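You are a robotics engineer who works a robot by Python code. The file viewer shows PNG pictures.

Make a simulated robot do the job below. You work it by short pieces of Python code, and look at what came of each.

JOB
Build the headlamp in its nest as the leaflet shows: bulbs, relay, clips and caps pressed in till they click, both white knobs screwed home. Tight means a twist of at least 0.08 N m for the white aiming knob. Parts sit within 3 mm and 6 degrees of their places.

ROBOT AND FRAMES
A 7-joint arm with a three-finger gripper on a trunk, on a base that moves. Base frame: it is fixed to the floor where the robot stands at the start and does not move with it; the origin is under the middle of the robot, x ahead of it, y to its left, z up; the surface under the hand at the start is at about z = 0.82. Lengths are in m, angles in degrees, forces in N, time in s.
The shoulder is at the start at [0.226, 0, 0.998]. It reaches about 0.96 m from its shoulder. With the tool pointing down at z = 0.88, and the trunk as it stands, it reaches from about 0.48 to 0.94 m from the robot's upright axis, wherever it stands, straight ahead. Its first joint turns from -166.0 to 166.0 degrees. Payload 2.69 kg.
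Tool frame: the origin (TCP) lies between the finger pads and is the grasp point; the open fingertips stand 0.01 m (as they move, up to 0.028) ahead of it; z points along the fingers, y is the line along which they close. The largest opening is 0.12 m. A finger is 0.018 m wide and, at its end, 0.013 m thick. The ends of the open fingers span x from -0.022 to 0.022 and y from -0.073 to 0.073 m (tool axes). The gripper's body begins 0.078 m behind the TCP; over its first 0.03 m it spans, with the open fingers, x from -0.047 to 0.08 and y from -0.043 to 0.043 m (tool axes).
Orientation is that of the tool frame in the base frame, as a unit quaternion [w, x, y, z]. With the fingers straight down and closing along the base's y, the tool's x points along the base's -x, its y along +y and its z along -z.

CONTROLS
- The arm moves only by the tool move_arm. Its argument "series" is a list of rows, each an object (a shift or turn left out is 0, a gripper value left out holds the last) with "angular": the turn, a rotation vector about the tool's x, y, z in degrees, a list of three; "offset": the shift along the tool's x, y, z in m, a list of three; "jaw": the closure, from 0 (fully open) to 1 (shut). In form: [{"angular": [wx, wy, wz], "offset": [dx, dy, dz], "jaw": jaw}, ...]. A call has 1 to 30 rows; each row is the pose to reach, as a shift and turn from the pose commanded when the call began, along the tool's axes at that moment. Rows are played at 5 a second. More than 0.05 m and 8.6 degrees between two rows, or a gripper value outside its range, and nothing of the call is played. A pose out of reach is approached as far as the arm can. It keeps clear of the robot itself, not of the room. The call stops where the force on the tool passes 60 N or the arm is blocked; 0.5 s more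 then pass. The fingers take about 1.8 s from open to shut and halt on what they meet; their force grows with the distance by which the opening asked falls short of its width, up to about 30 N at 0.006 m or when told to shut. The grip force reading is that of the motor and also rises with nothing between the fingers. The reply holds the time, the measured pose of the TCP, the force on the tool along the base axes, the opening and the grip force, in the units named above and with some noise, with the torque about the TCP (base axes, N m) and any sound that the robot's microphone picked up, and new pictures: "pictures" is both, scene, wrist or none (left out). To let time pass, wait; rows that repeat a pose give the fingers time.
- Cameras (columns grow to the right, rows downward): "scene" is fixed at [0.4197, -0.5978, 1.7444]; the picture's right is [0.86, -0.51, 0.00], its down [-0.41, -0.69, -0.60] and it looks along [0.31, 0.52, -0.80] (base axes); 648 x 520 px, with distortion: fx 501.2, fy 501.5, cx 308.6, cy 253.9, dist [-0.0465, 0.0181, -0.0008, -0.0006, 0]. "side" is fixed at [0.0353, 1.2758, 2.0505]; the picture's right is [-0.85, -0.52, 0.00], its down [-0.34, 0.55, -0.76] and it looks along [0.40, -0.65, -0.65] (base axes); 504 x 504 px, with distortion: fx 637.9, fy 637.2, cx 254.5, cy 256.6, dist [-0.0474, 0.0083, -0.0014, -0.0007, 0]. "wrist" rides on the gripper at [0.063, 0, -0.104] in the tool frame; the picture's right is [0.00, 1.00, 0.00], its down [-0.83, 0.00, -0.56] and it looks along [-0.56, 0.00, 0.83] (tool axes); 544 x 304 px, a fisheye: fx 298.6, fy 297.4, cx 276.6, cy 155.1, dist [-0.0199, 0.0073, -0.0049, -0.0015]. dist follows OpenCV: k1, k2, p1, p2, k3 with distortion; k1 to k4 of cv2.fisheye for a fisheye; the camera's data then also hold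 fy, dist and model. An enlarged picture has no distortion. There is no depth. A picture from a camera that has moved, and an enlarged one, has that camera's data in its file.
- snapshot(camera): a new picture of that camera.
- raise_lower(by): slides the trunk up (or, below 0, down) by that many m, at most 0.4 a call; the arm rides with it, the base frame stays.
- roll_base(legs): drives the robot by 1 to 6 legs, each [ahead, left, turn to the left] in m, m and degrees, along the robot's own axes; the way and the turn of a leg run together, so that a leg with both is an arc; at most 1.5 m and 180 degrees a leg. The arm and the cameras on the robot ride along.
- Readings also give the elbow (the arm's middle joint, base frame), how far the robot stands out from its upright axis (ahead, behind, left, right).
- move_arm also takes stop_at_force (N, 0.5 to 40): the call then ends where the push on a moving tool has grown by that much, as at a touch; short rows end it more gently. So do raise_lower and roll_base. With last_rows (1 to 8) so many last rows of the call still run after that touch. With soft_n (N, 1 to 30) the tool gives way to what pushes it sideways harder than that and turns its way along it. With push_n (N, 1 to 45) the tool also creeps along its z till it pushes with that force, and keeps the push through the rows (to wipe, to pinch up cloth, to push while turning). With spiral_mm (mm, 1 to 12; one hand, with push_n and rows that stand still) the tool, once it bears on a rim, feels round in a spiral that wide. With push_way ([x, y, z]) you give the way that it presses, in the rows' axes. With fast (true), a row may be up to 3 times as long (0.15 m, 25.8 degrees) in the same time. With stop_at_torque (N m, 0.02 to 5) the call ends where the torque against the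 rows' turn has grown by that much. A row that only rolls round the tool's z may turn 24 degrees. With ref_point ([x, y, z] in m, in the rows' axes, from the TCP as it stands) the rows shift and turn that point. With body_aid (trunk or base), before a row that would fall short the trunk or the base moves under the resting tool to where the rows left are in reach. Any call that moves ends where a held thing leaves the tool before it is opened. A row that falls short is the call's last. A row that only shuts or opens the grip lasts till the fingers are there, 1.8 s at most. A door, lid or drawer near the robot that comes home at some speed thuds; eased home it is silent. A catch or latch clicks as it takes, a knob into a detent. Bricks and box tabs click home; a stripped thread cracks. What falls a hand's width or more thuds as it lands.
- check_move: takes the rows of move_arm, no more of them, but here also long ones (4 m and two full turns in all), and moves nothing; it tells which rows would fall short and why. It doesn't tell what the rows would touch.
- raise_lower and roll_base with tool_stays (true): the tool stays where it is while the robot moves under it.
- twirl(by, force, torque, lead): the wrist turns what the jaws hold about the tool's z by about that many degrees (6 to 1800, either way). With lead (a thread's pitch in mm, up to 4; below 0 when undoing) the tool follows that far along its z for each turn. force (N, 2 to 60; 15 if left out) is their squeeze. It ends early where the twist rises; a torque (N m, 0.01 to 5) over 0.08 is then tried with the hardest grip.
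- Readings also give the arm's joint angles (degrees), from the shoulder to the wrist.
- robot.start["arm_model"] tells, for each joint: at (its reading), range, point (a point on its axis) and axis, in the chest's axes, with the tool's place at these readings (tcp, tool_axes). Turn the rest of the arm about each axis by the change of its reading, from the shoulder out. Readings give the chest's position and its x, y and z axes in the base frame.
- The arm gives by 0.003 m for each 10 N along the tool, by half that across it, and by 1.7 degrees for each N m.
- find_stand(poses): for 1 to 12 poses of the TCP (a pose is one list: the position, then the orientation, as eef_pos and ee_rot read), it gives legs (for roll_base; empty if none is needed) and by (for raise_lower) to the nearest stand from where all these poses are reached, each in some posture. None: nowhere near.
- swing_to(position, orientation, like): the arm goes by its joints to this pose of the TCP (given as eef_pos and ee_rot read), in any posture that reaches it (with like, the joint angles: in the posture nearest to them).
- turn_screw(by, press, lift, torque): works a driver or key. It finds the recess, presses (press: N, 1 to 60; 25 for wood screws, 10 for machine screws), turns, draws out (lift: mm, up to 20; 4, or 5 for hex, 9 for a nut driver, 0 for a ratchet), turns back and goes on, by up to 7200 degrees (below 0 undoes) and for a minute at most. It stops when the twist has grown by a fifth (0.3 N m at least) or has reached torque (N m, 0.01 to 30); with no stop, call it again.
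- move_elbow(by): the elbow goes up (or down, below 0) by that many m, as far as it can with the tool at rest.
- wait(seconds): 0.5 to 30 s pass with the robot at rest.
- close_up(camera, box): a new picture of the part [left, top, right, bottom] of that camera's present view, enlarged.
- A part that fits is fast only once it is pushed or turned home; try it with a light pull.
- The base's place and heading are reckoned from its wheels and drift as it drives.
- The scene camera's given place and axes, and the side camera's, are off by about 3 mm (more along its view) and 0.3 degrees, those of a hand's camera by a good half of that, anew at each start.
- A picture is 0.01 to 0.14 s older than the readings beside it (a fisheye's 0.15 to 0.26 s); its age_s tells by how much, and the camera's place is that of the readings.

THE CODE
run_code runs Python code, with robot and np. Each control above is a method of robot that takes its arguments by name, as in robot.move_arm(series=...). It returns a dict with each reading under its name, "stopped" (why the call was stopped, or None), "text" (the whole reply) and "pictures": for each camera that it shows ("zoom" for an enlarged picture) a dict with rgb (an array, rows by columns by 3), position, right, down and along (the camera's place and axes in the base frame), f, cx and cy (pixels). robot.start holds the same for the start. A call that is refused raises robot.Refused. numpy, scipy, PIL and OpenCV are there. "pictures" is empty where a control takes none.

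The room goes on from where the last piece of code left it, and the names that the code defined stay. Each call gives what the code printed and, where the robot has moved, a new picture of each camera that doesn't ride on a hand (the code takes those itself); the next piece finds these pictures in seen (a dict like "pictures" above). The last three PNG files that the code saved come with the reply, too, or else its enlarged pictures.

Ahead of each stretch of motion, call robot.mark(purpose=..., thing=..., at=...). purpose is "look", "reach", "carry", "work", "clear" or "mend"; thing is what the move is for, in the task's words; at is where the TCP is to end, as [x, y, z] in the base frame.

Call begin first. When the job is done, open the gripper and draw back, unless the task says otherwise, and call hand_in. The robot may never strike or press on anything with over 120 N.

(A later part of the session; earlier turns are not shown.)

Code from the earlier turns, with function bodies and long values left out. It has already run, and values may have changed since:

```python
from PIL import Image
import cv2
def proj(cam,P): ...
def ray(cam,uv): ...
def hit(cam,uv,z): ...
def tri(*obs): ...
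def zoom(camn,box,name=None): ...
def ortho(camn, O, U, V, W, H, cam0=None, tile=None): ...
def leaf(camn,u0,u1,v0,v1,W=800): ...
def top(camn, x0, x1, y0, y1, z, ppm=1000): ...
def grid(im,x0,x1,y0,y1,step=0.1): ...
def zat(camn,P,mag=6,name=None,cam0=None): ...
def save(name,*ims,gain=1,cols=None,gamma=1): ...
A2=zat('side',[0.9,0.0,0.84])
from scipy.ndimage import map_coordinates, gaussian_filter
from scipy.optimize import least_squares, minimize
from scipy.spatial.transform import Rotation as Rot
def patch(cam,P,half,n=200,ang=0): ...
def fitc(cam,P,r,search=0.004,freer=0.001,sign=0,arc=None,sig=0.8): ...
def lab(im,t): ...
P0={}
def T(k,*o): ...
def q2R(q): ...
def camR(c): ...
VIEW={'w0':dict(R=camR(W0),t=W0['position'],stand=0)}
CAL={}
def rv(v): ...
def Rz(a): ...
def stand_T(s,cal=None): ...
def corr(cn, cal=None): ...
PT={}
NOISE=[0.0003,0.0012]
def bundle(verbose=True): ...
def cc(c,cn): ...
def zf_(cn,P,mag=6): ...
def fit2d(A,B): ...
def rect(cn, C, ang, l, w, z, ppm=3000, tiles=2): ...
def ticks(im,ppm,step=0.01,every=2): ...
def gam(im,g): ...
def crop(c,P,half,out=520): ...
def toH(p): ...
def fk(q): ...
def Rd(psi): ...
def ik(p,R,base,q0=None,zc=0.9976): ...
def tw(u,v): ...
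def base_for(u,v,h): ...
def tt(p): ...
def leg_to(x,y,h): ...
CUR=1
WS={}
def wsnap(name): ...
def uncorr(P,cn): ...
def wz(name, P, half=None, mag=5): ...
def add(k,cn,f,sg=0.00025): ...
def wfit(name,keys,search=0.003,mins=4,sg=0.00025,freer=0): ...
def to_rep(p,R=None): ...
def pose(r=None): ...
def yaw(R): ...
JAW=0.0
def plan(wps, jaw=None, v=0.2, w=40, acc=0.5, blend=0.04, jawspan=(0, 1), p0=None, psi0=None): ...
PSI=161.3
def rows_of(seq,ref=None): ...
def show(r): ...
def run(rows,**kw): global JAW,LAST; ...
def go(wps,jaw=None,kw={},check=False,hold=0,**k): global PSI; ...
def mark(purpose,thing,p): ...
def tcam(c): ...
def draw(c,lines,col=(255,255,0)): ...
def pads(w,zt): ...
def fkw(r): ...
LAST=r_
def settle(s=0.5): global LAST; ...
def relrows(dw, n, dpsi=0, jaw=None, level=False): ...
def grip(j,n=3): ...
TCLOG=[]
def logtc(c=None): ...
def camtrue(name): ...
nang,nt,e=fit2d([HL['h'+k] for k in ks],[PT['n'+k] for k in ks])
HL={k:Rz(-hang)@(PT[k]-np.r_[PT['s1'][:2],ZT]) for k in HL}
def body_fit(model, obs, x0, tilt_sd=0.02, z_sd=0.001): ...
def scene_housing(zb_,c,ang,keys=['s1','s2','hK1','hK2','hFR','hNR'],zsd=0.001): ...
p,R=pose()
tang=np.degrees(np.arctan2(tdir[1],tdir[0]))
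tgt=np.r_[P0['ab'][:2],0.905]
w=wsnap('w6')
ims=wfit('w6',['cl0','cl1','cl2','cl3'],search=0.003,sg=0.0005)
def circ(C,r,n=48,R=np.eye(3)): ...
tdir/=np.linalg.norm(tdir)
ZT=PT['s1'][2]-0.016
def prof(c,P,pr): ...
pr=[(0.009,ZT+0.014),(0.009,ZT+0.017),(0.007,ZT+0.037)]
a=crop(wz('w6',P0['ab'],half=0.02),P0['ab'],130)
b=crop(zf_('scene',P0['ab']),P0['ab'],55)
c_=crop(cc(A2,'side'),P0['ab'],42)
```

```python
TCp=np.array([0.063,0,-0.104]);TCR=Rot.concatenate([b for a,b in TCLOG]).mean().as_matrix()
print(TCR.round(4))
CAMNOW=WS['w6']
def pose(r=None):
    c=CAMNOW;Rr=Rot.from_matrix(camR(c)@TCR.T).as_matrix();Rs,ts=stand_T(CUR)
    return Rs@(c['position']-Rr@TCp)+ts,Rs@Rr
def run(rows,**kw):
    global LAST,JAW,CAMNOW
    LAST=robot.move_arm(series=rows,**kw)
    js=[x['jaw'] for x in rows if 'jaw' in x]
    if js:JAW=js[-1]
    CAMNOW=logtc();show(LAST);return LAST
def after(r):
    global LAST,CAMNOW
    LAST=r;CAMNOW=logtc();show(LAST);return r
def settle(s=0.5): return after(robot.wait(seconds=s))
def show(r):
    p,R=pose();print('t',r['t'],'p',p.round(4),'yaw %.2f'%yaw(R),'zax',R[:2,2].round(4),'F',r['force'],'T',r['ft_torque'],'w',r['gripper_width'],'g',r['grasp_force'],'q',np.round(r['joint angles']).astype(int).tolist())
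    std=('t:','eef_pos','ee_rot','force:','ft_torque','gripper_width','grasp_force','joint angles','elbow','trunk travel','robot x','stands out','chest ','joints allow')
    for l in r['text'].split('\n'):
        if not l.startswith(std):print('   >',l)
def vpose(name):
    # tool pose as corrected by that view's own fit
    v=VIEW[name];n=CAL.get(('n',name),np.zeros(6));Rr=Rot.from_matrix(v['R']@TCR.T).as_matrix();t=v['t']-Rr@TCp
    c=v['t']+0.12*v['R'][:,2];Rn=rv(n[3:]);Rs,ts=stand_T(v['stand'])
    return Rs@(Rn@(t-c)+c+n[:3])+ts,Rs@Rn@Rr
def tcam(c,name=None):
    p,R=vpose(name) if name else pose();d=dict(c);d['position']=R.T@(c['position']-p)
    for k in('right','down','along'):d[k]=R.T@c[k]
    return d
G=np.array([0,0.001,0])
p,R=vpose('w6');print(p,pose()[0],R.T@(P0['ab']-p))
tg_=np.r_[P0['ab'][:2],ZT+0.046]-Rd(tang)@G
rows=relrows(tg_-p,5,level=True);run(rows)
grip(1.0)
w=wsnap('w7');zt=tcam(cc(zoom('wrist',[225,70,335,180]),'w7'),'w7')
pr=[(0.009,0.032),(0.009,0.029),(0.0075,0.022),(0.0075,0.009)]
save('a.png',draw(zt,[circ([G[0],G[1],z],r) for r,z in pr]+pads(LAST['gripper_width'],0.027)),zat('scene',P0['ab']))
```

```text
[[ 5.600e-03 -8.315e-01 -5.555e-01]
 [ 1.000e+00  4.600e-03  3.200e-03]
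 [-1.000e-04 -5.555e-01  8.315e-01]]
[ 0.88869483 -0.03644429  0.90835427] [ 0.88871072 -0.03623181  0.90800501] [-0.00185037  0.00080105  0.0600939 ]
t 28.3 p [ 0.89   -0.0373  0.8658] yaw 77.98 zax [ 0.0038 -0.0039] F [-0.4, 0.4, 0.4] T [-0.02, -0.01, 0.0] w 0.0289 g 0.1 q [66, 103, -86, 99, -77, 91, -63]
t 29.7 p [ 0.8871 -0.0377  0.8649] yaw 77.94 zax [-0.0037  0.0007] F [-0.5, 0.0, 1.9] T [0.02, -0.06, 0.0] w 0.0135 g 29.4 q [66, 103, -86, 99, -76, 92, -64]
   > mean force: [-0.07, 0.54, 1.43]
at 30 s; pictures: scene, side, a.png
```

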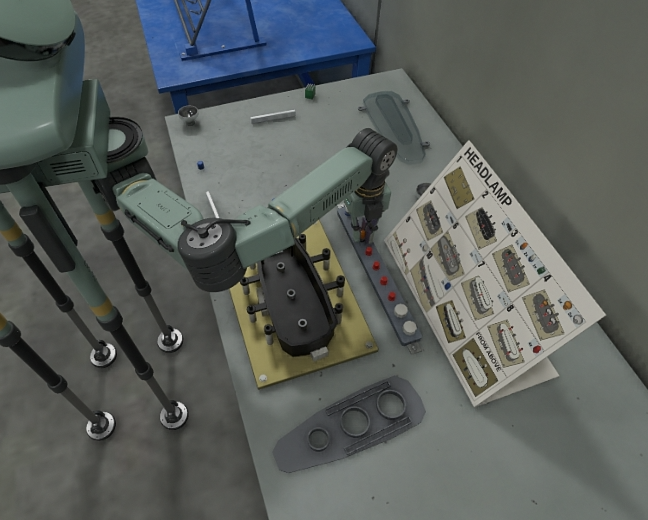

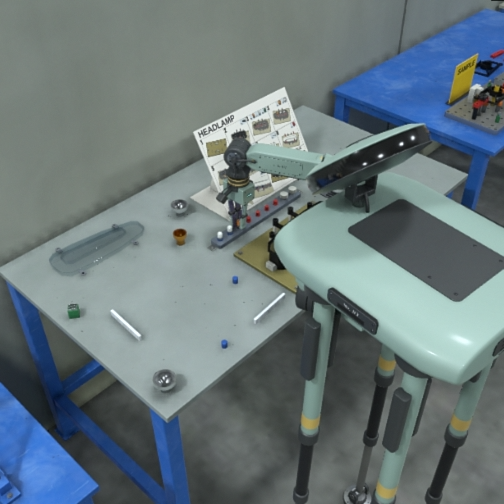

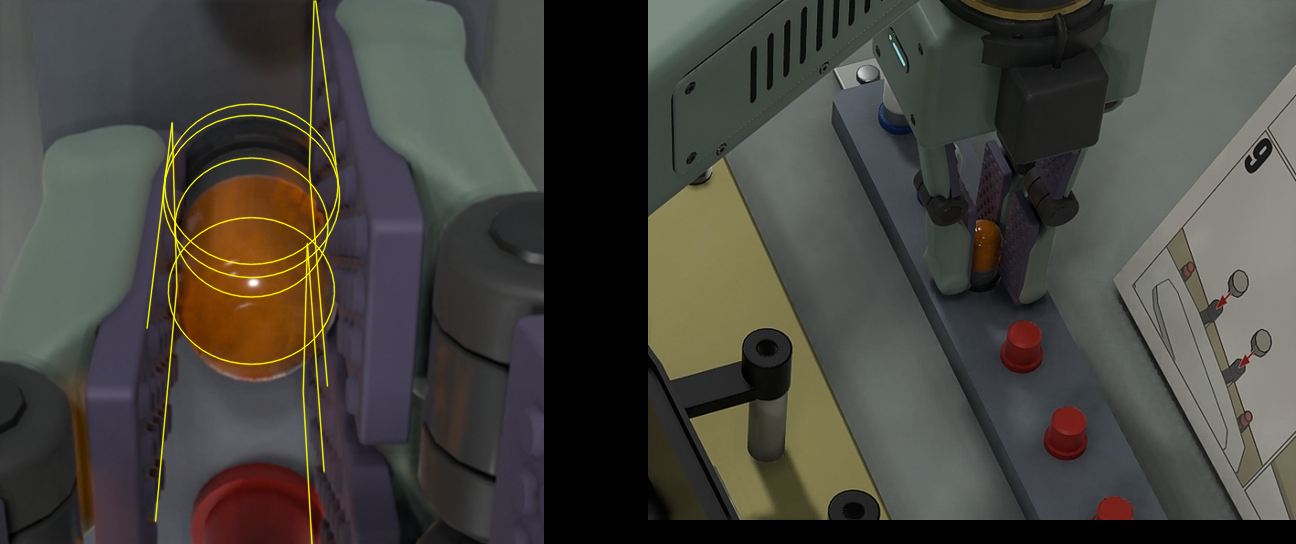

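```python
p,R=pose()
RC=Rd(yaw(R));PC=p.copy()
_run0=run
def run(rows,**kw):
    global RC,PC
    r=_run0(rows,**kw);l=rows[-1];p,R=pose()
    PC=PC+RC@np.array(l.get('offset',[0,0,0.]));RC=RC@rv(np.radians(l.get('angular',[0,0,0.])))
    if r['stopped'] or 'push_n' in kw or 'soft_n' in kw:
        PC=p.copy()
        if abs((yaw(R)-yaw(RC)+180)%360-180)>1: RC=Rz(yaw(R)-yaw(RC))@RC
    print('   meas-cmd',((p-PC)*1000).round(1),np.degrees(Rot.from_matrix(R@RC.T).as_rotvec()).round(2))
    PC=PC+0.2*(p-PC);RC=rv(0.15*Rot.from_matrix(R@RC.T).as_rotvec())@RC
    return r
_pose=pose
def go(wps,jaw=None,kw={},check=False,hold=0,**k):
    global PSI,pose
    pose=lambda r=None:(PC,RC)
    try: seq=plan(wps,jaw,**k)
    finally: pose=_pose
    seq+=[seq[-1]]*hold
    if len(seq)>30: raise ValueError('too many rows %d'%len(seq))
    rows=rows_of(seq,(PC,RC))
    if check:
        t=robot.check_move(series=rows)['text'];print(len(rows),t)
        if check=='only' or 'every row is in reach' not in t:return
    r=run(rows,**kw);PSI=wps[-1][1];return r
def relrows(dw,n,dpsi=0,jaw=None,lead=2):
    rows=[]
    for i in range(1,n+1):
        f=i/n;g=min(1,lead*f)
        d=dict(offset=[float(x) for x in RC.T@(np.array(dw)*[g,g,f])],angular=[float(x) for x in RC.T@np.array([0,0,dpsi*g])])
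        if jaw is not None:d['jaw']=float(jaw)
        rows.append(d)
    return rows
def fit_arcs(cam,arcs,c0,search=0.003,sig=1.0,up=1):
    # arcs: (r,z,a0,a1[,sign]) in the camera's own frame of reference; returns centre xy
    img=np.sqrt(gaussian_filter(cam['rgb'].astype(np.float32),(sig,sig,0)).clip(0))*16
    A=[];N=[];SG=[]
    for a in arcs:
        r,z,a0,a1=a[:4];t=np.radians(np.linspace(a0,a1,max(8,int(abs(a1-a0)/3))));n=np.stack([np.cos(t),np.sin(t),0*t],1)
        A.append(n*r+[0,0,z]);N.append(n);SG+= [a[4] if len(a)>4 else 0]*len(t)
    A=np.vstack(A);N=np.vstack(N);SG=np.array(SG)
    d=max(np.linalg.norm(np.r_[c0[:2],A[0,2]]-cam['position'])/cam['f']*0.9,0.00012)
    def score(X):
        X=np.atleast_2d(X);C=np.c_[X,np.zeros(len(X))][:,None,:];o=[]
        for s in(-1,1):
            m=proj(cam,(C+A+s*d*N).reshape(-1,3));o.append(np.stack([map_coordinates(img[...,c],[m[:,1],m[:,0]],order=1,mode='nearest') for c in range(3)],-1))
        g=(o[0]-o[1]).reshape(len(X),len(A),3);v=np.where(SG==0,np.linalg.norm(g,axis=-1),np.maximum(0,SG*g.sum(-1)/1.7))
        return np.sqrt(v+.5).mean(1)
    g=np.arange(-search,search+1e-9,max(d,search/20));X=np.array([[c0[0]+a,c0[1]+b] for a in g for b in g]);x=X[np.argmax(score(X))]
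    o=minimize(lambda y:-score(x+y*1e-3)[0],np.zeros(2),method='Nelder-Mead',options=dict(initial_simplex=np.vstack([np.zeros(2),np.eye(2)*0.15]),xatol=0.005,fatol=1e-4));x=x+o.x*1e-3
    return x,-o.fun,A+np.r_[x,0]
def dots(im,cam,P,col=(255,255,0)):
    im=im.copy()
    for u,v in proj(cam,P)[::2]: cv2.circle(im,(int(round(u*8)),int(round(v*8))),8,col,-1,cv2.LINE_AA,3)
    return im
HP=np.r_[nt,ZT+0.012];HA=nang
x,_=scene_housing(ZT+0.012,nt,nang,keys=['s0','s1','s2'],zsd=1e-5);HP=x[:3].copy();HA=x[3]
def hw(k): return HP+Rz(HA)@(HL[k] if isinstance(k,str) else np.array(k))
zfl=p[2]-(ZT+0.014);print('flange bottom in tool',zfl)
s=hw('s0');tg_=np.r_[s[:2],s[2]+zfl+0.015]-Rd(HA)@[-0.0005,0.0015,0]
mark('carry','amber bulb',np.r_[tg_[:2],s[2]+zfl])
go([(np.r_[PC[:2],0.955],tang),(np.r_[tg_[:2],0.955],HA),(tg_,HA)],blend=0.03,hold=3)
w=wsnap('w8');save('a.png',zoom('wrist',[200,40,360,200]),zat('scene',s+[0,0,0.01]),gamma=0.7)
```

```text
housing [ 0.6734 -0.0909  0.8325] 78.51 [-0.04  0.01] [0.03 0.06 0.03]
flange bottom in tool 0.030456719275707478
t 32.6 p [ 0.6869 -0.0206  0.893 ] yaw 78.87 zax [-0.0024 -0.0003] F [-0.4, -0.2, 0.8] T [0.01, -0.05, -0.02] w 0.0135 g 29.6 q [98, 101, -73, 129, -70, 96, -65]
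   > mean force: [0.25, 0.09, -0.32]
   meas-cmd [ 0.1 -3.  -0.9] [-0.02  0.14  0.36]
at 33 s; pictures: scene, side, a.png
```

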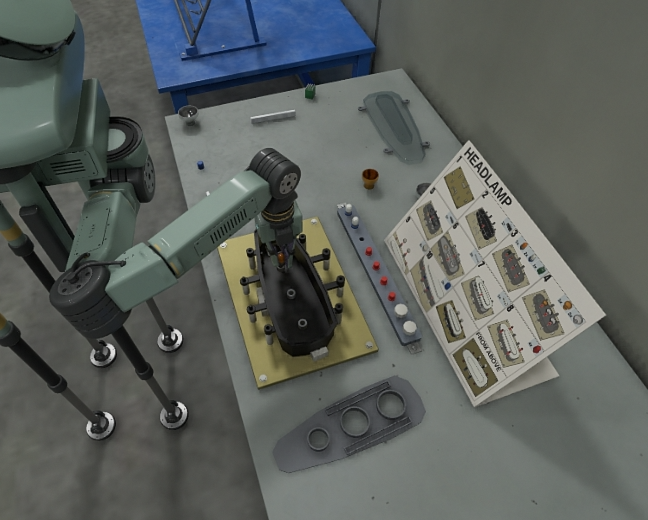

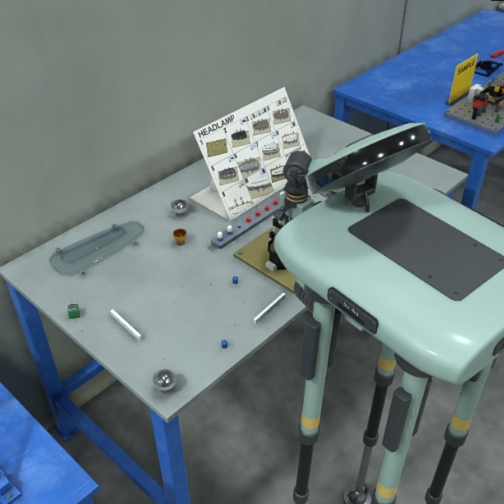

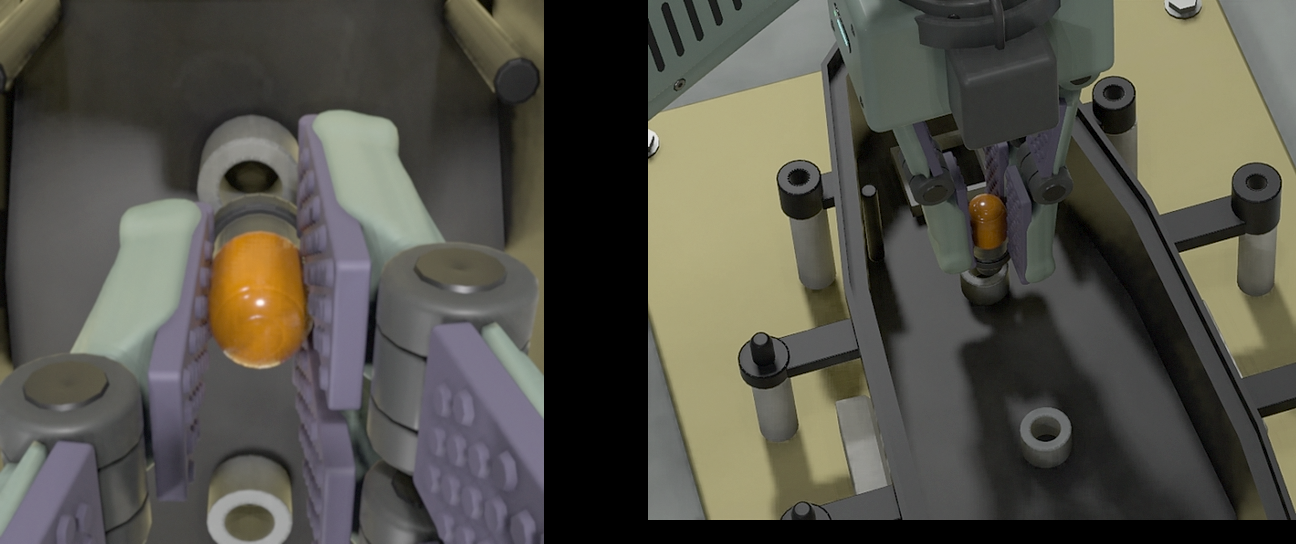

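```python
def tzoom(name,Pt,half=0.018):
    p,R=vpose(name);return tcam(wz(name,p+R@np.array(Pt),half=half),name)
def meas_bulb(name,key,zfl):
    p,R=vpose(name);s=hw(key);st=R.T@(s-p)
    z=tzoom(name,[0.002,0.001,zfl],0.02)
    b,sb,Ab=fit_arcs(z,[(0.0075,zfl-0.0108,-55,55),(0.009,zfl,-35,35)],[-0.0005,0.0015],0.002)
    b1,_,_=fit_arcs(z,[(0.0075,zfl-0.0108,-55,55)],b,0.002)
    h,sh,Ah=fit_arcs(z,[(0.0052,st[2],-75,75,1),(0.009,st[2],-80,50,-1)],st,0.003)
    print('bulb',(b*1000).round(2),(b1*1000).round(2),round(sb,1),'socket',(h*1000).round(2),round(sh,1),'pred',(st*1000).round(2))
    return b,h,st,dots(dots(gam(z['rgb'],.7),z,Ab),z,Ah,(255,0,255))
b,h,st,im=meas_bulb('w8','s0',zfl)
p,R=vpose('w8')
f=fitc(wz('w8',hw('s1'),half=0.015),hw('s1'),0.0052,search=0.003,sign=-1,freer=0.0003);print('s1 seen-pred',(R.T@(f['C']-hw('s1'))*1000).round(2),f['r'])
s=hw('s0');zs=crop(zf_('scene',s),s+[0,0,0.012],60)
B=p+R@np.r_[b,zfl]
save('a.png',im,draw(zs,[circ(s,0.009),circ(B,0.009),circ(B+[0,0,0.0108],0.0075),circ(B-[0,0,0.009],0.005)]),zs,gamma=0.7)
```

```text
bulb [-0.73  1.29] [-1.    1.29] 5.5 socket [-0.33  1.86] 2.8 pred [ 2.48  0.89 44.59]
s1 seen-pred [ 1.3  -0.94  0.  ] 0.005269496810195115
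at 33 s; pictures: a.png
```

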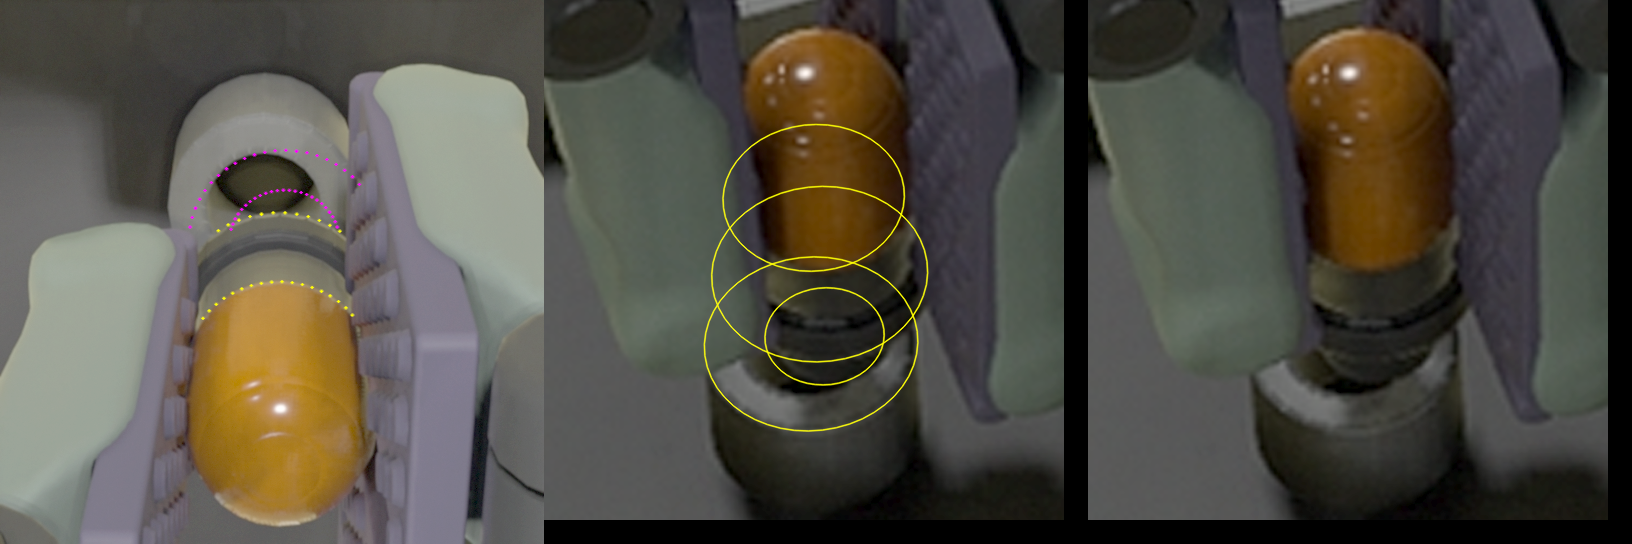

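```python
def meas_bulb(name,key,zfl):
    p,R=vpose(name);s=hw(key);st=R.T@(s-p)
    z=tzoom(name,[0.002,0.001,zfl],0.02)
    b,sb,Ab=fit_arcs(z,[(0.0075,zfl-0.0108,-55,55),(0.009,zfl,-35,35)],[-0.0005,0.0015],0.002)
    h,sh,Ah=fit_arcs(z,[(0.0052,st[2],-60,60,-1),(0.009,st[2],-80,50,0)],st,0.003)
    print('bulb',(b*1000).round(2),round(sb,1),'socket',(h*1000).round(2),round(sh,1),'pred',(st*1000).round(2))
    return b,h,st,dots(dots(gam(z['rgb'],.7),z,Ab),z,Ah,(255,0,255))
b,h,st,im=meas_bulb('w8','s0',zfl)
save('a.png',im)
```

```text
bulb [-0.73  1.28] 5.5 socket [ 3.13 -0.06] 7.2 pred [ 2.48  0.89 44.59]
at 33 s; pictures: a.png
```

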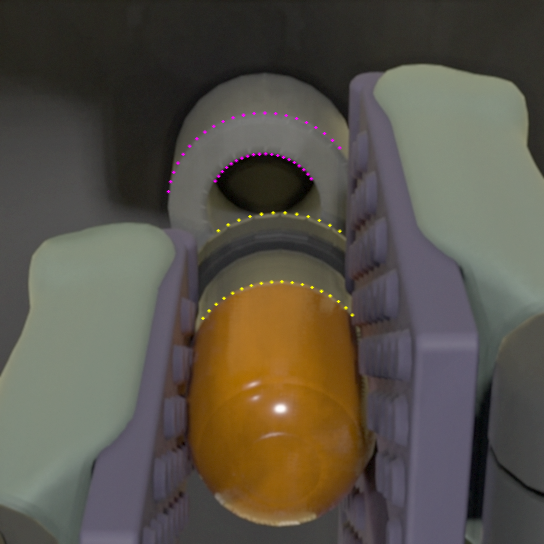

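```python
NV=[8]
def nv():
    NV[0]+=1;n='w%d'%NV[0];wsnap(n);return n
def nudge(dt,dz=0,dpsi=0,n=2,hold=2):
    R=pose()[1];dw=R@np.r_[dt[:2],0];dw[2]=dz
    rows=relrows(dw,n,dpsi,lead=1);return run(rows+[rows[-1]]*hold)
nudge(h-b,-0.002)
n=nv();b,h,st,im=meas_bulb(n,'s0',zfl)
s=hw('s0');zs=crop(zf_('scene',s),s+[0,0,0.012],60)
save('a.png',im,gam(zs['rgb'],.6))
```

```text
t 33.5 p [ 0.6889 -0.0151  0.8912] yaw 78.91 zax [-0.0011 -0.0003] F [0.1, 0.3, -0.6] T [-0.04, 0.04, 0.02] w 0.0135 g 30.0 q [98, 101, -73, 130, -70, 96, -64]
   > mean force: [-0.06, 0.46, 0.4]
   meas-cmd [ 2.7 -1.  -0.5] [-0.02  0.04  0.34]
bulb [-1.04  1.33] 5.2 socket [-4.22  1.21] 2.8 pred [-3.29 -0.06 42.78]
at 34 s; pictures: scene, side, a.png
```

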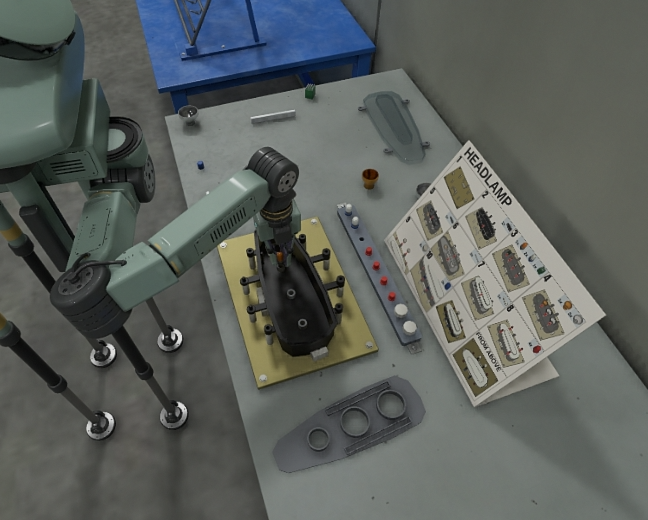

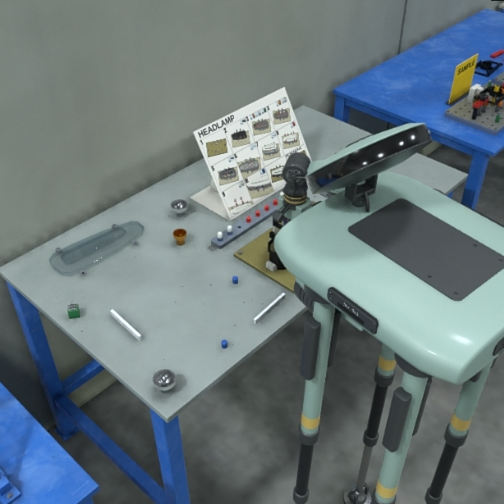

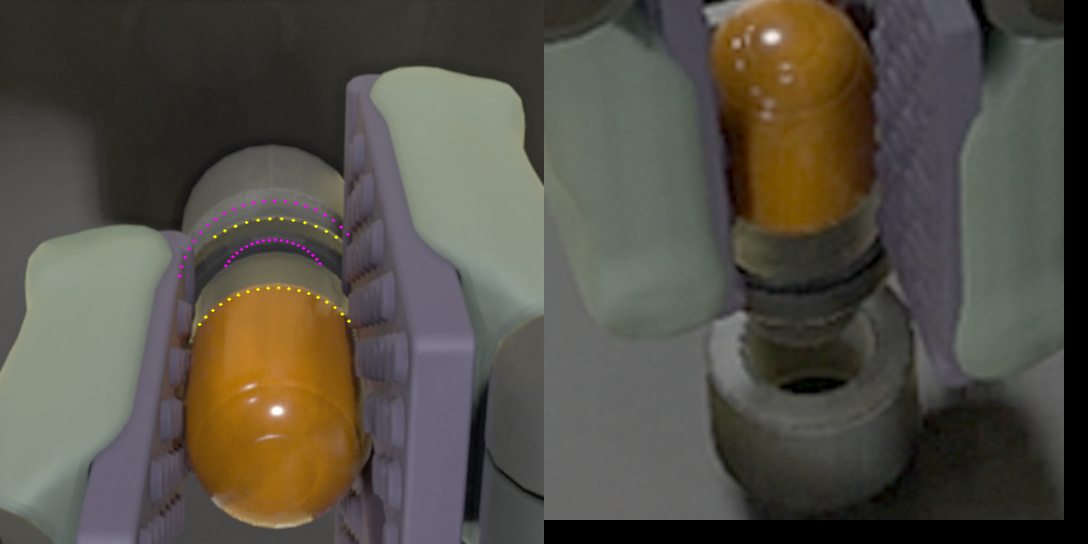

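```python
def meas_bulb(name,key,zfl):
    p,R=vpose(name);s=hw(key);st=R.T@(s-p)
    z=tzoom(name,[0.002,0.001,zfl],0.02)
    b,sb,Ab=fit_arcs(z,[(0.0075,zfl-0.0108,-55,55),(0.009,zfl,-35,35)],[-0.0005,0.0015],0.002)
    h,sh,Ah=fit_arcs(z,[(0.009,st[2]+0.012,-85,50,1),(0.009,st[2],-70,50,0)],st,0.0025)
    print('bulb',(b*1000).round(2),round(sb,1),'socket',(h*1000).round(2),round(sh,1),'pred',(st*1000).round(2))
    return b,h,st,dots(dots(gam(z['rgb'],.7),z,Ab),z,Ah,(255,0,255))
b,h,st,im0=meas_bulb(n,'s0',zfl)
def s1check(n,k='s1'):
    p,R=vpose(n);f=fitc(wz(n,hw(k),half=0.015),hw(k),0.0052,search=0.003,sign=-1,freer=0.0003);print(k,'seen-pred',(R.T@(f['C']-hw(k))*1000).round(2),round(f['r']*1000,2),round(f['s'],1))
s1check(n)
nudge(h-b,-0.0015,n=4,hold=1)
n=nv();b,h,st,im=meas_bulb(n,'s0',zfl);s1check(n)
s=hw('s0');zs=crop(zf_('scene',s),s+[0,0,0.012],60)
save('a.png',im0,im,gam(zs['rgb'],.6))
```

```text
bulb [-1.04  1.33] 5.1 socket [-3.11  1.02] 5.5 pred [-3.29 -0.06 42.78]
s1 seen-pred [ 0.66  1.16 -0.  ] 5.28 9.7
t 34.6 p [ 0.6872 -0.0172  0.8898] yaw 78.79 zax [-0.0027 -0.0013] F [0.2, 0.3, 0.3] T [0.0, -0.01, -0.02] w 0.0135 g 29.6 q [99, 101, -73, 130, -71, 96, -64]
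   meas-cmd [ 1.1 -1.  -0.3] [-0.07  0.13  0.17]
bulb [-0.75  1.39] 5.6 socket [-0.97  1.86] 5.3 pred [-0.79  1.25 41.35]
s1 seen-pred [ 0.42  0.58 -0.  ] 5.27 9.8
at 35 s; pictures: scene, side, a.png
```

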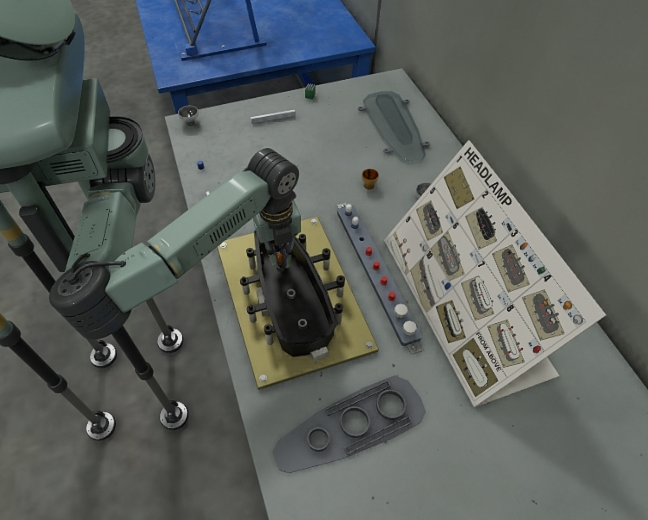

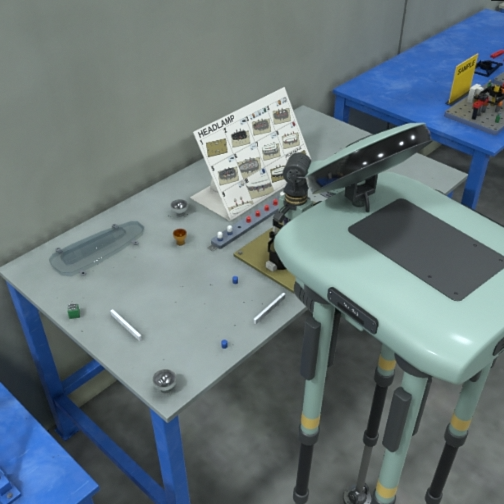

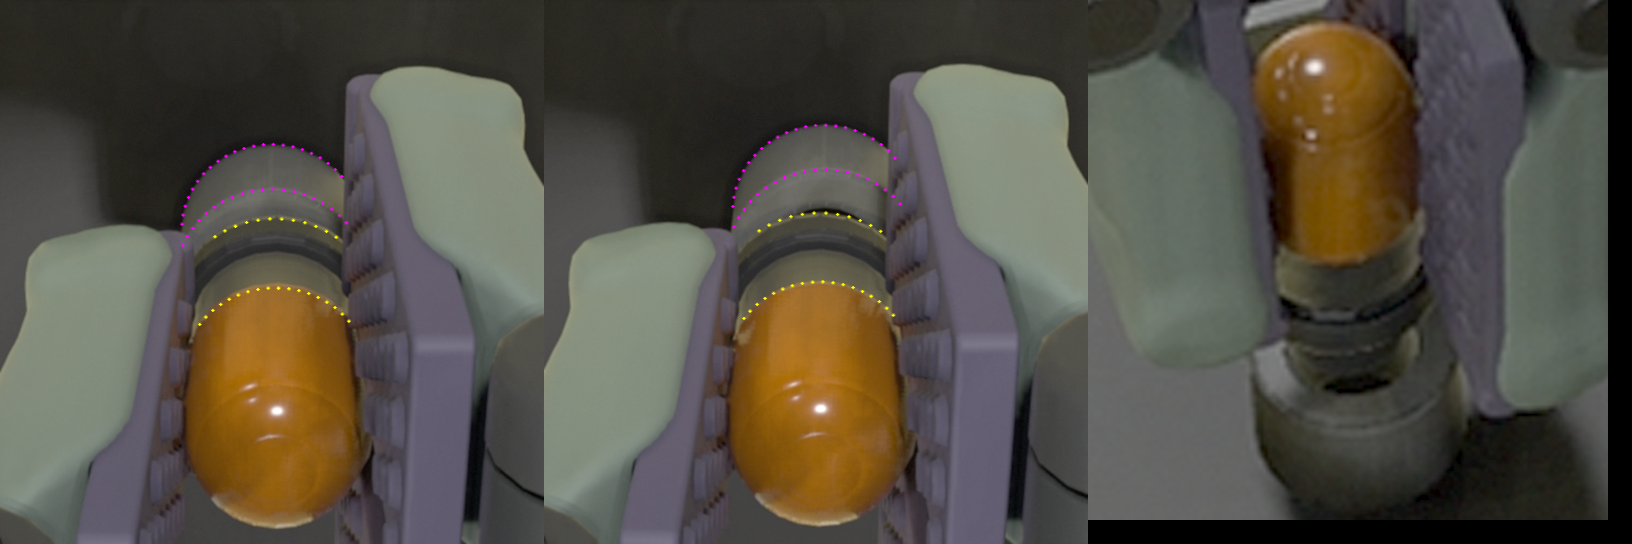

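```python
R=pose()[1];dw=R@np.r_[(h-b)*0.7,0];dw[2]=-0.013
mark('work','amber bulb',np.r_[pose()[0][:2],hw('s0')[2]+zfl])
run(relrows(dw,8,lead=4),stop_at_force=6)
print('gap flange-socket',(pose()[0][2]-zfl-hw('s0')[2])*1000)
zs=crop(zf_('scene',s),s+[0,0,0.012],60);n=nv();z=tzoom(n,[0.002,0.001,zfl],0.02)
save('a.png',z,zs,gamma=.6)
```

```text
t 37.0 p [ 0.6866 -0.0181  0.88  ] yaw 78.85 zax [ 0.0003 -0.0018] F [-0.1, -0.2, 0.0] T [-0.04, -0.09, 0.0] w 0.0135 g 29.5 q [99, 100, -75, 130, -72, 95, -64]
   > heard: snap
   > stopped in row 8: the force on the tool changed by as much as was asked; the commanded pose now lies on the row's line, as far along as the tool got
   meas-cmd [0. 0. 0.] [-0.09 -0.06  0.21]
gap flange-socket 1.09092951636236
at 37 s; pictures: scene, side, a.png
```

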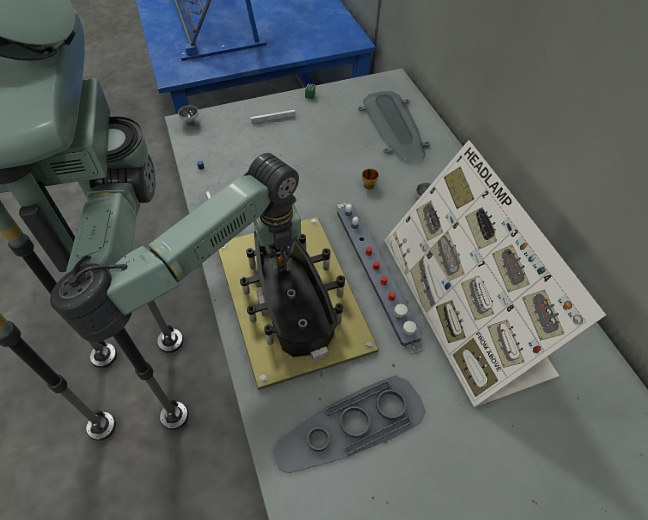

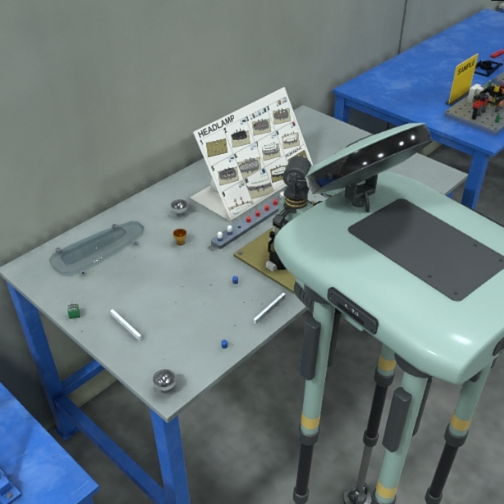

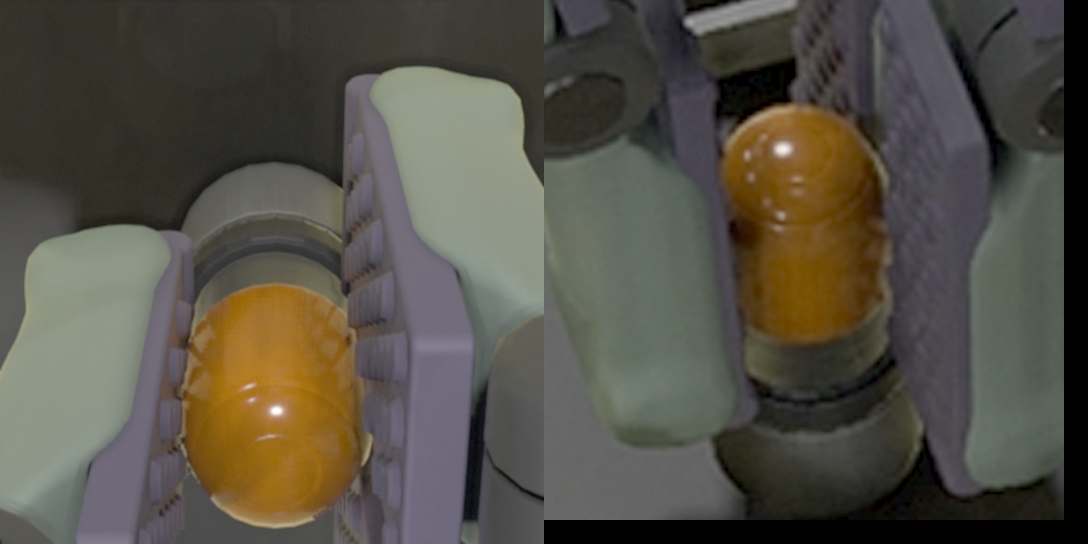

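```python
def press_pull(dp=0.003,pull=0.001):
    r=run([dict(offset=[0,0,z]) for z in(dp*.6,dp,dp,0,-pull,-pull,-pull,-pull)]);return r
r=press_pull()
zs=crop(zf_('scene',s),s+[0,0,0.012],60)
save('a.png',zs,gamma=.6)
```

```text
t 38.6 p [ 0.6863 -0.0177  0.88  ] yaw 78.85 zax [ 0.0014 -0.001 ] F [2.7, 0.5, -3.3] T [-0.06, -0.09, -0.02] w 0.0134 g 29.6 q [99, 100, -74, 130, -72, 95, -64]
   > mean force: [2.39, -0.45, -2.43]
   meas-cmd [-0.3  0.4 -1. ] [-0.03 -0.12  0.18]
at 39 s; pictures: scene, side, a.png
```

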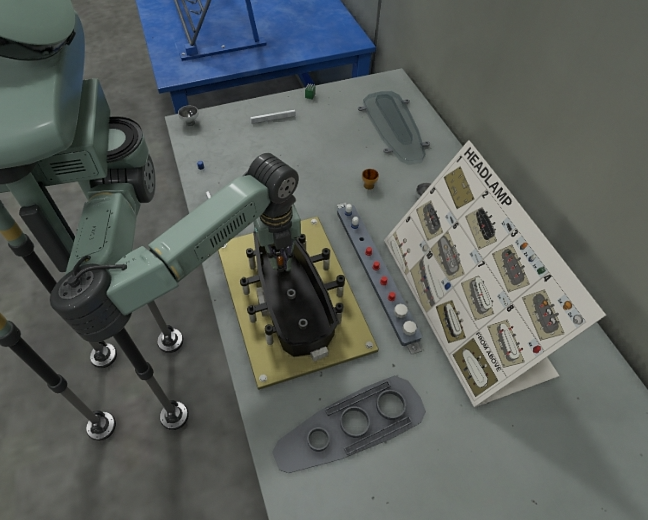

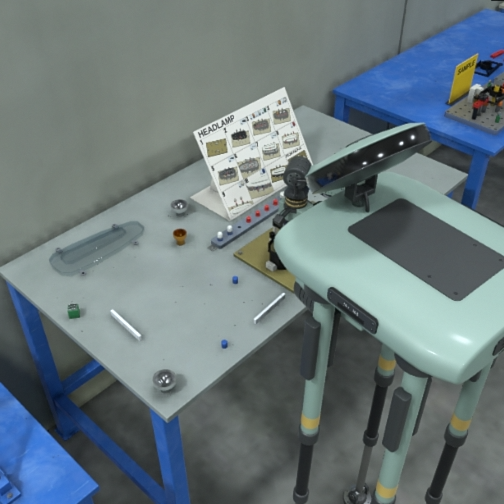

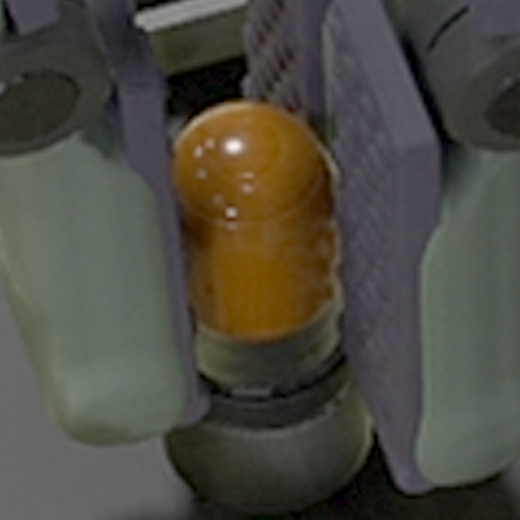

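```python
def release(j,thing,dz=0):
    mark('clear',thing,np.r_[pose()[0][:2],0.95]);return run([dict(offset=[0,0,dz],jaw=float(j))])
def pick_bulb(k,thing):
    tg_=np.r_[P0[k][:2],0.903]-Rd(tang)@G
    mark('reach',thing,np.r_[tg_[:2],ZT+0.046])
    go([(np.r_[PC[:2],0.945],PSI),(np.r_[tg_[:2],0.945],tang),(tg_,tang)],blend=0.03,hold=2)
    n=nv();p,R=vpose(n);st=R.T@(np.r_[P0[k][:2],ZT+0.014]-p)
    z=tzoom(n,st-[0,0,0.01],0.02)
    b,sb,Ab=fit_arcs(z,[(0.0075,st[2]-0.0108,-70,70),(0.009,st[2],-80,80)],st,0.003)
    print('seen',(b*1000).round(2),round(sb,1),'pred',(st*1000).round(2));im=dots(z['rgb'],z,Ab)
    assert sb>3.5 and np.linalg.norm(b-st[:2])<0.0035
    dw=R@np.r_[b-[-0.0005,0.0012],st[2]]+[0,0,0.0312]
    run(relrows(dw,5));grip(1.0)
    return pose()[0][2]-(ZT+0.014),im
release(0.76,'amber bulb',0.001)
zfl,im=pick_bulb('wb1','white bulb');print(zfl)
n=nv();save('a.png',im,tzoom(n,[0.002,0.001,zfl],0.02),crop(zf_('scene',s),s+[0,0,0.012],60))
```

```text
t 39.4 p [ 0.6862 -0.0177  0.8801] yaw 78.85 zax [ 0.0013 -0.001 ] F [-0.1, -0.1, -0.5] T [0.0, -0.01, 0.0] w 0.0283 g 0.0 q [99, 100, -74, 130, -72, 95, -64]
   meas-cmd [-0.3  0.3  0.3] [-0.03 -0.09  0.15]
t 41.9 p [0.8995 0.0032 0.9025] yaw 78.39 zax [-0.0008 -0.0015] F [-0.3, -0.1, -0.3] T [-0.03, 0.0, 0.02] w 0.0283 g 0.1 q [63, 106, -83, 100, -73, 94, -59]
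   > mean force: [0.05, -0.49, -0.48]
   meas-cmd [ 2.5  0.5 -0.5] [-0.09  0.05  0.23]
seen [-1.17  0.09] 5.5 pred [-0.85 -1.37 68.05]
t 43.4 p [0.8969 0.0035 0.8663] yaw 78.39 zax [0.0006 0.0003] F [-0.1, -0.3, -0.4] T [-0.02, 0.01, 0.0] w 0.0283 g 0.0 q [63, 104, -86, 102, -76, 91, -58]
   meas-cmd [0.8 1.3 0.2] [ 0.03 -0.04  0.2 ]
t 44.7 p [0.8968 0.0033 0.8662] yaw 78.39 zax [0.0007 0.0002] F [-0.1, -0.4, 0.3] T [0.02, -0.01, -0.01] w 0.0138 g 29.7 q [63, 104, -86, 102, -76, 91, -58]
   > mean force: [-0.12, 0.01, -0.03]
   meas-cmd [0.5 0.8 0.1] [ 0.02 -0.04  0.16]
0.03172916026730188
at 45 s; pictures: scene, side, a.png
```

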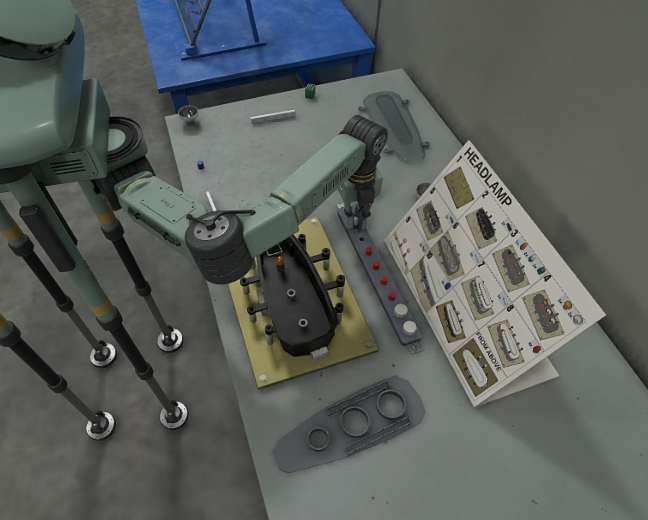

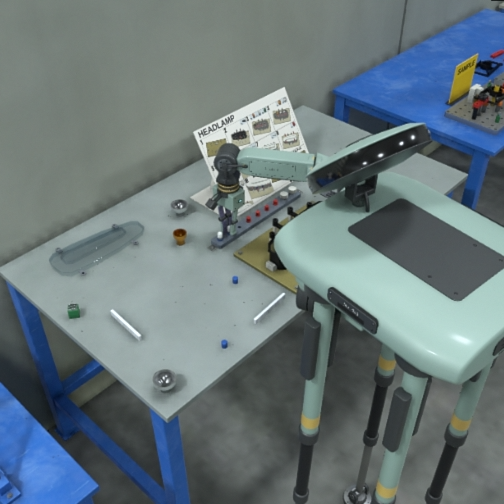

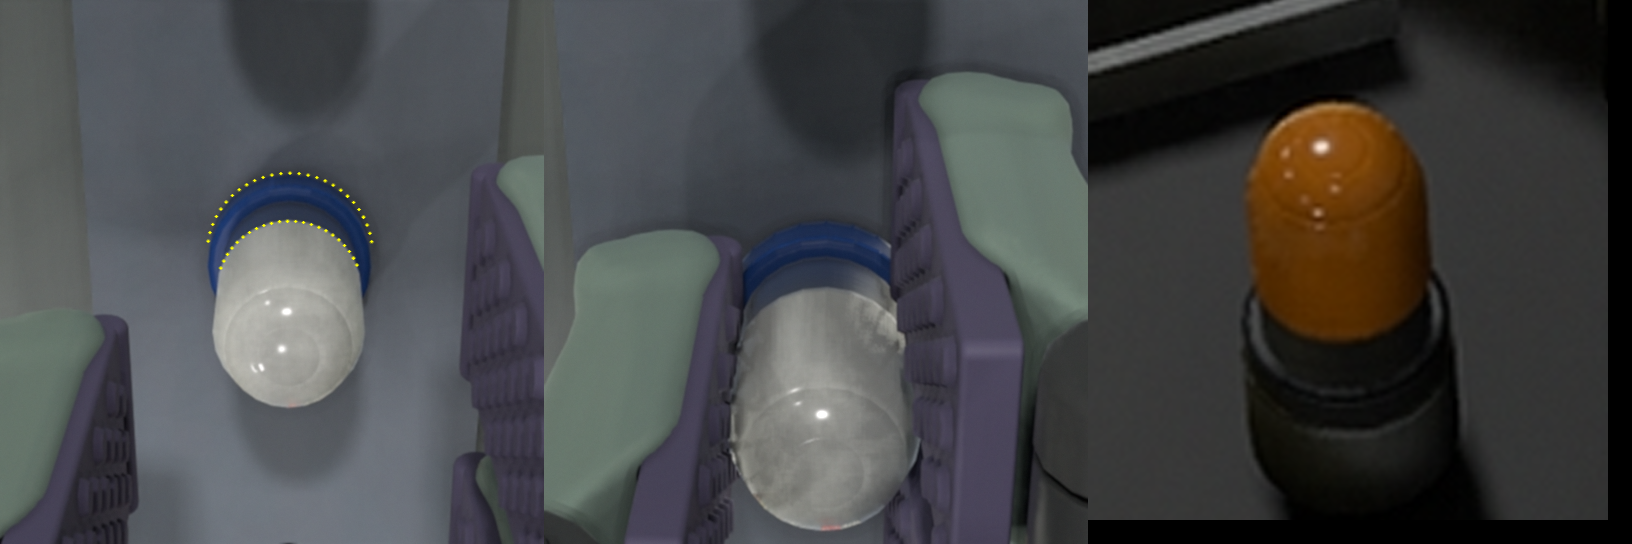

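```python
def place_bulb(key,zfl,thing):
    global b,h
    s=hw(key);tg_=np.r_[s[:2],s[2]+zfl+0.0135]-Rd(HA)@[-0.0008,0.0013,0]
    mark('carry',thing,np.r_[tg_[:2],s[2]+zfl])
    go([(np.r_[PC[:2],0.955],tang),(np.r_[tg_[:2],0.955],HA),(tg_,HA)],blend=0.03,hold=3,acc=0.35)
    ims=[]
    for it in range(3):
        n=nv();b,h,st,im=meas_bulb(n,key,zfl);ims.append(im);gap=st[2]-zfl
        if np.linalg.norm(h-b)<0.0008 or it==2:break
        nudge(h-b,-max(0,min(0.002,gap-0.0105)),n=4,hold=1)
    return ims,gap
ims,gap=place_bulb('s1',zfl,'white bulb');save('a.png',*ims)
```

```text
t 48.0 p [ 0.6723 -0.0888  0.8921] yaw 78.28 zax [-0.0008 -0.0005] F [-1.3, 0.5, -0.5] T [-0.03, -0.02, 0.01] w 0.0138 g 29.8 q [103, 103, -77, 120, -72, 94, -77]
   > mean force: [-0.15, -0.28, 0.03]
   meas-cmd [-0.   1.  -1.5] [-0.03  0.04 -0.23]
bulb [-1.18  1.27] 7.0 socket [-1.14  1.78] 5.5 pred [-1.77  1.58 43.69]
at 48 s; pictures: scene, side, a.png
```

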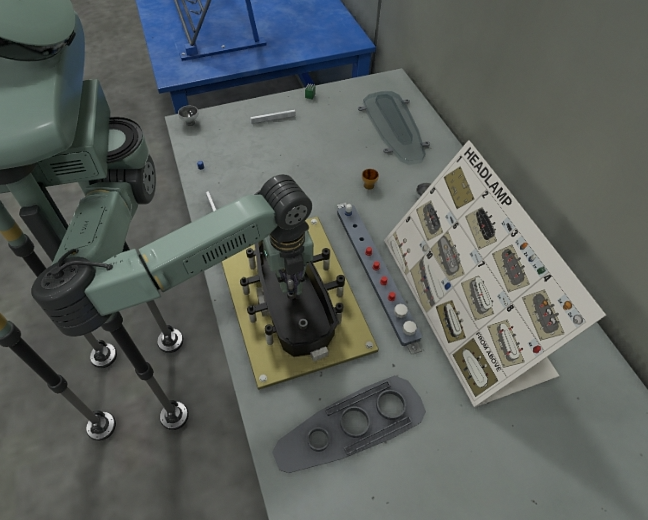

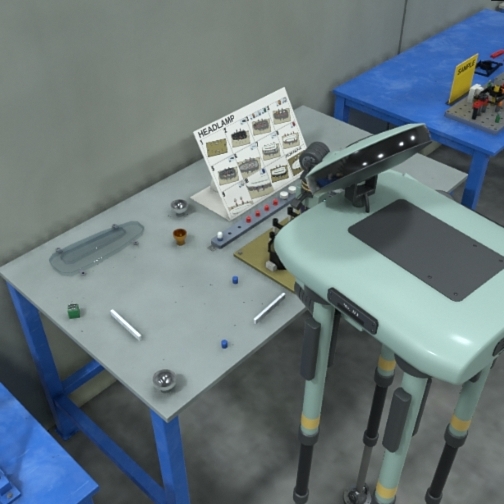

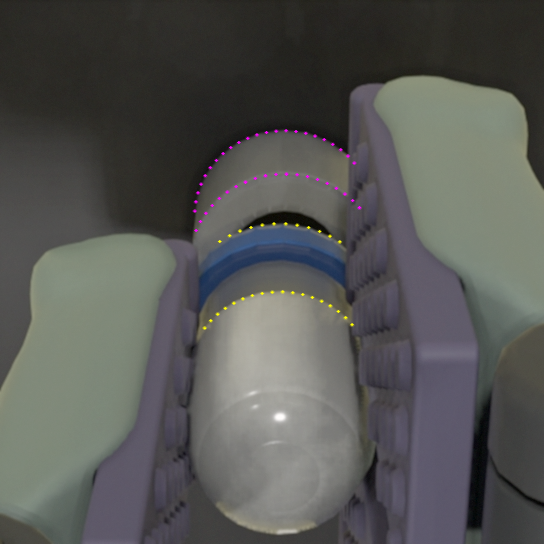

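```python
def insert(d,depth,thing,F=9,n=8):
    p,R=pose();dw=R@np.r_[d,0];dw[2]=-depth
    mark('work',thing,p+dw);return run(relrows(dw,n,lead=4),stop_at_force=F)
r=insert((h-b)*0.7,gap+0.003,'white bulb')
print('gap',(pose()[0][2]-zfl-hw('s1')[2])*1000)
if 'snap' in r['text']: press_pull()
s=hw('s1');save('a.png',crop(zf_('scene',s),s+[0,0,0.012],60),gamma=.6)
```

```text
t 50.1 p [ 0.6737 -0.0903  0.8794] yaw 78.27 zax [-0.0008 -0.0004] F [0.4, -0.2, 3.1] T [0.03, 0.0, -0.02] w 0.0138 g 30.0 q [102, 102, -78, 121, -73, 93, -77]
   > heard: snap
   meas-cmd [ 1.1 -0.6  1. ] [-0.02  0.04 -0.2 ]
gap -0.7485020475876958
t 51.7 p [ 0.6738 -0.0903  0.8795] yaw 78.29 zax [-0.0017 -0.0005] F [-1.3, 0.5, 1.2] T [0.02, 0.01, -0.01] w 0.0138 g 29.9 q [102, 102, -78, 121, -73, 93, -77]
   > mean force: [0.17, -0.19, 0.65]
   meas-cmd [ 0.9 -0.5 -0.2] [-0.02  0.09 -0.16]
at 52 s; pictures: scene, side, a.png
```

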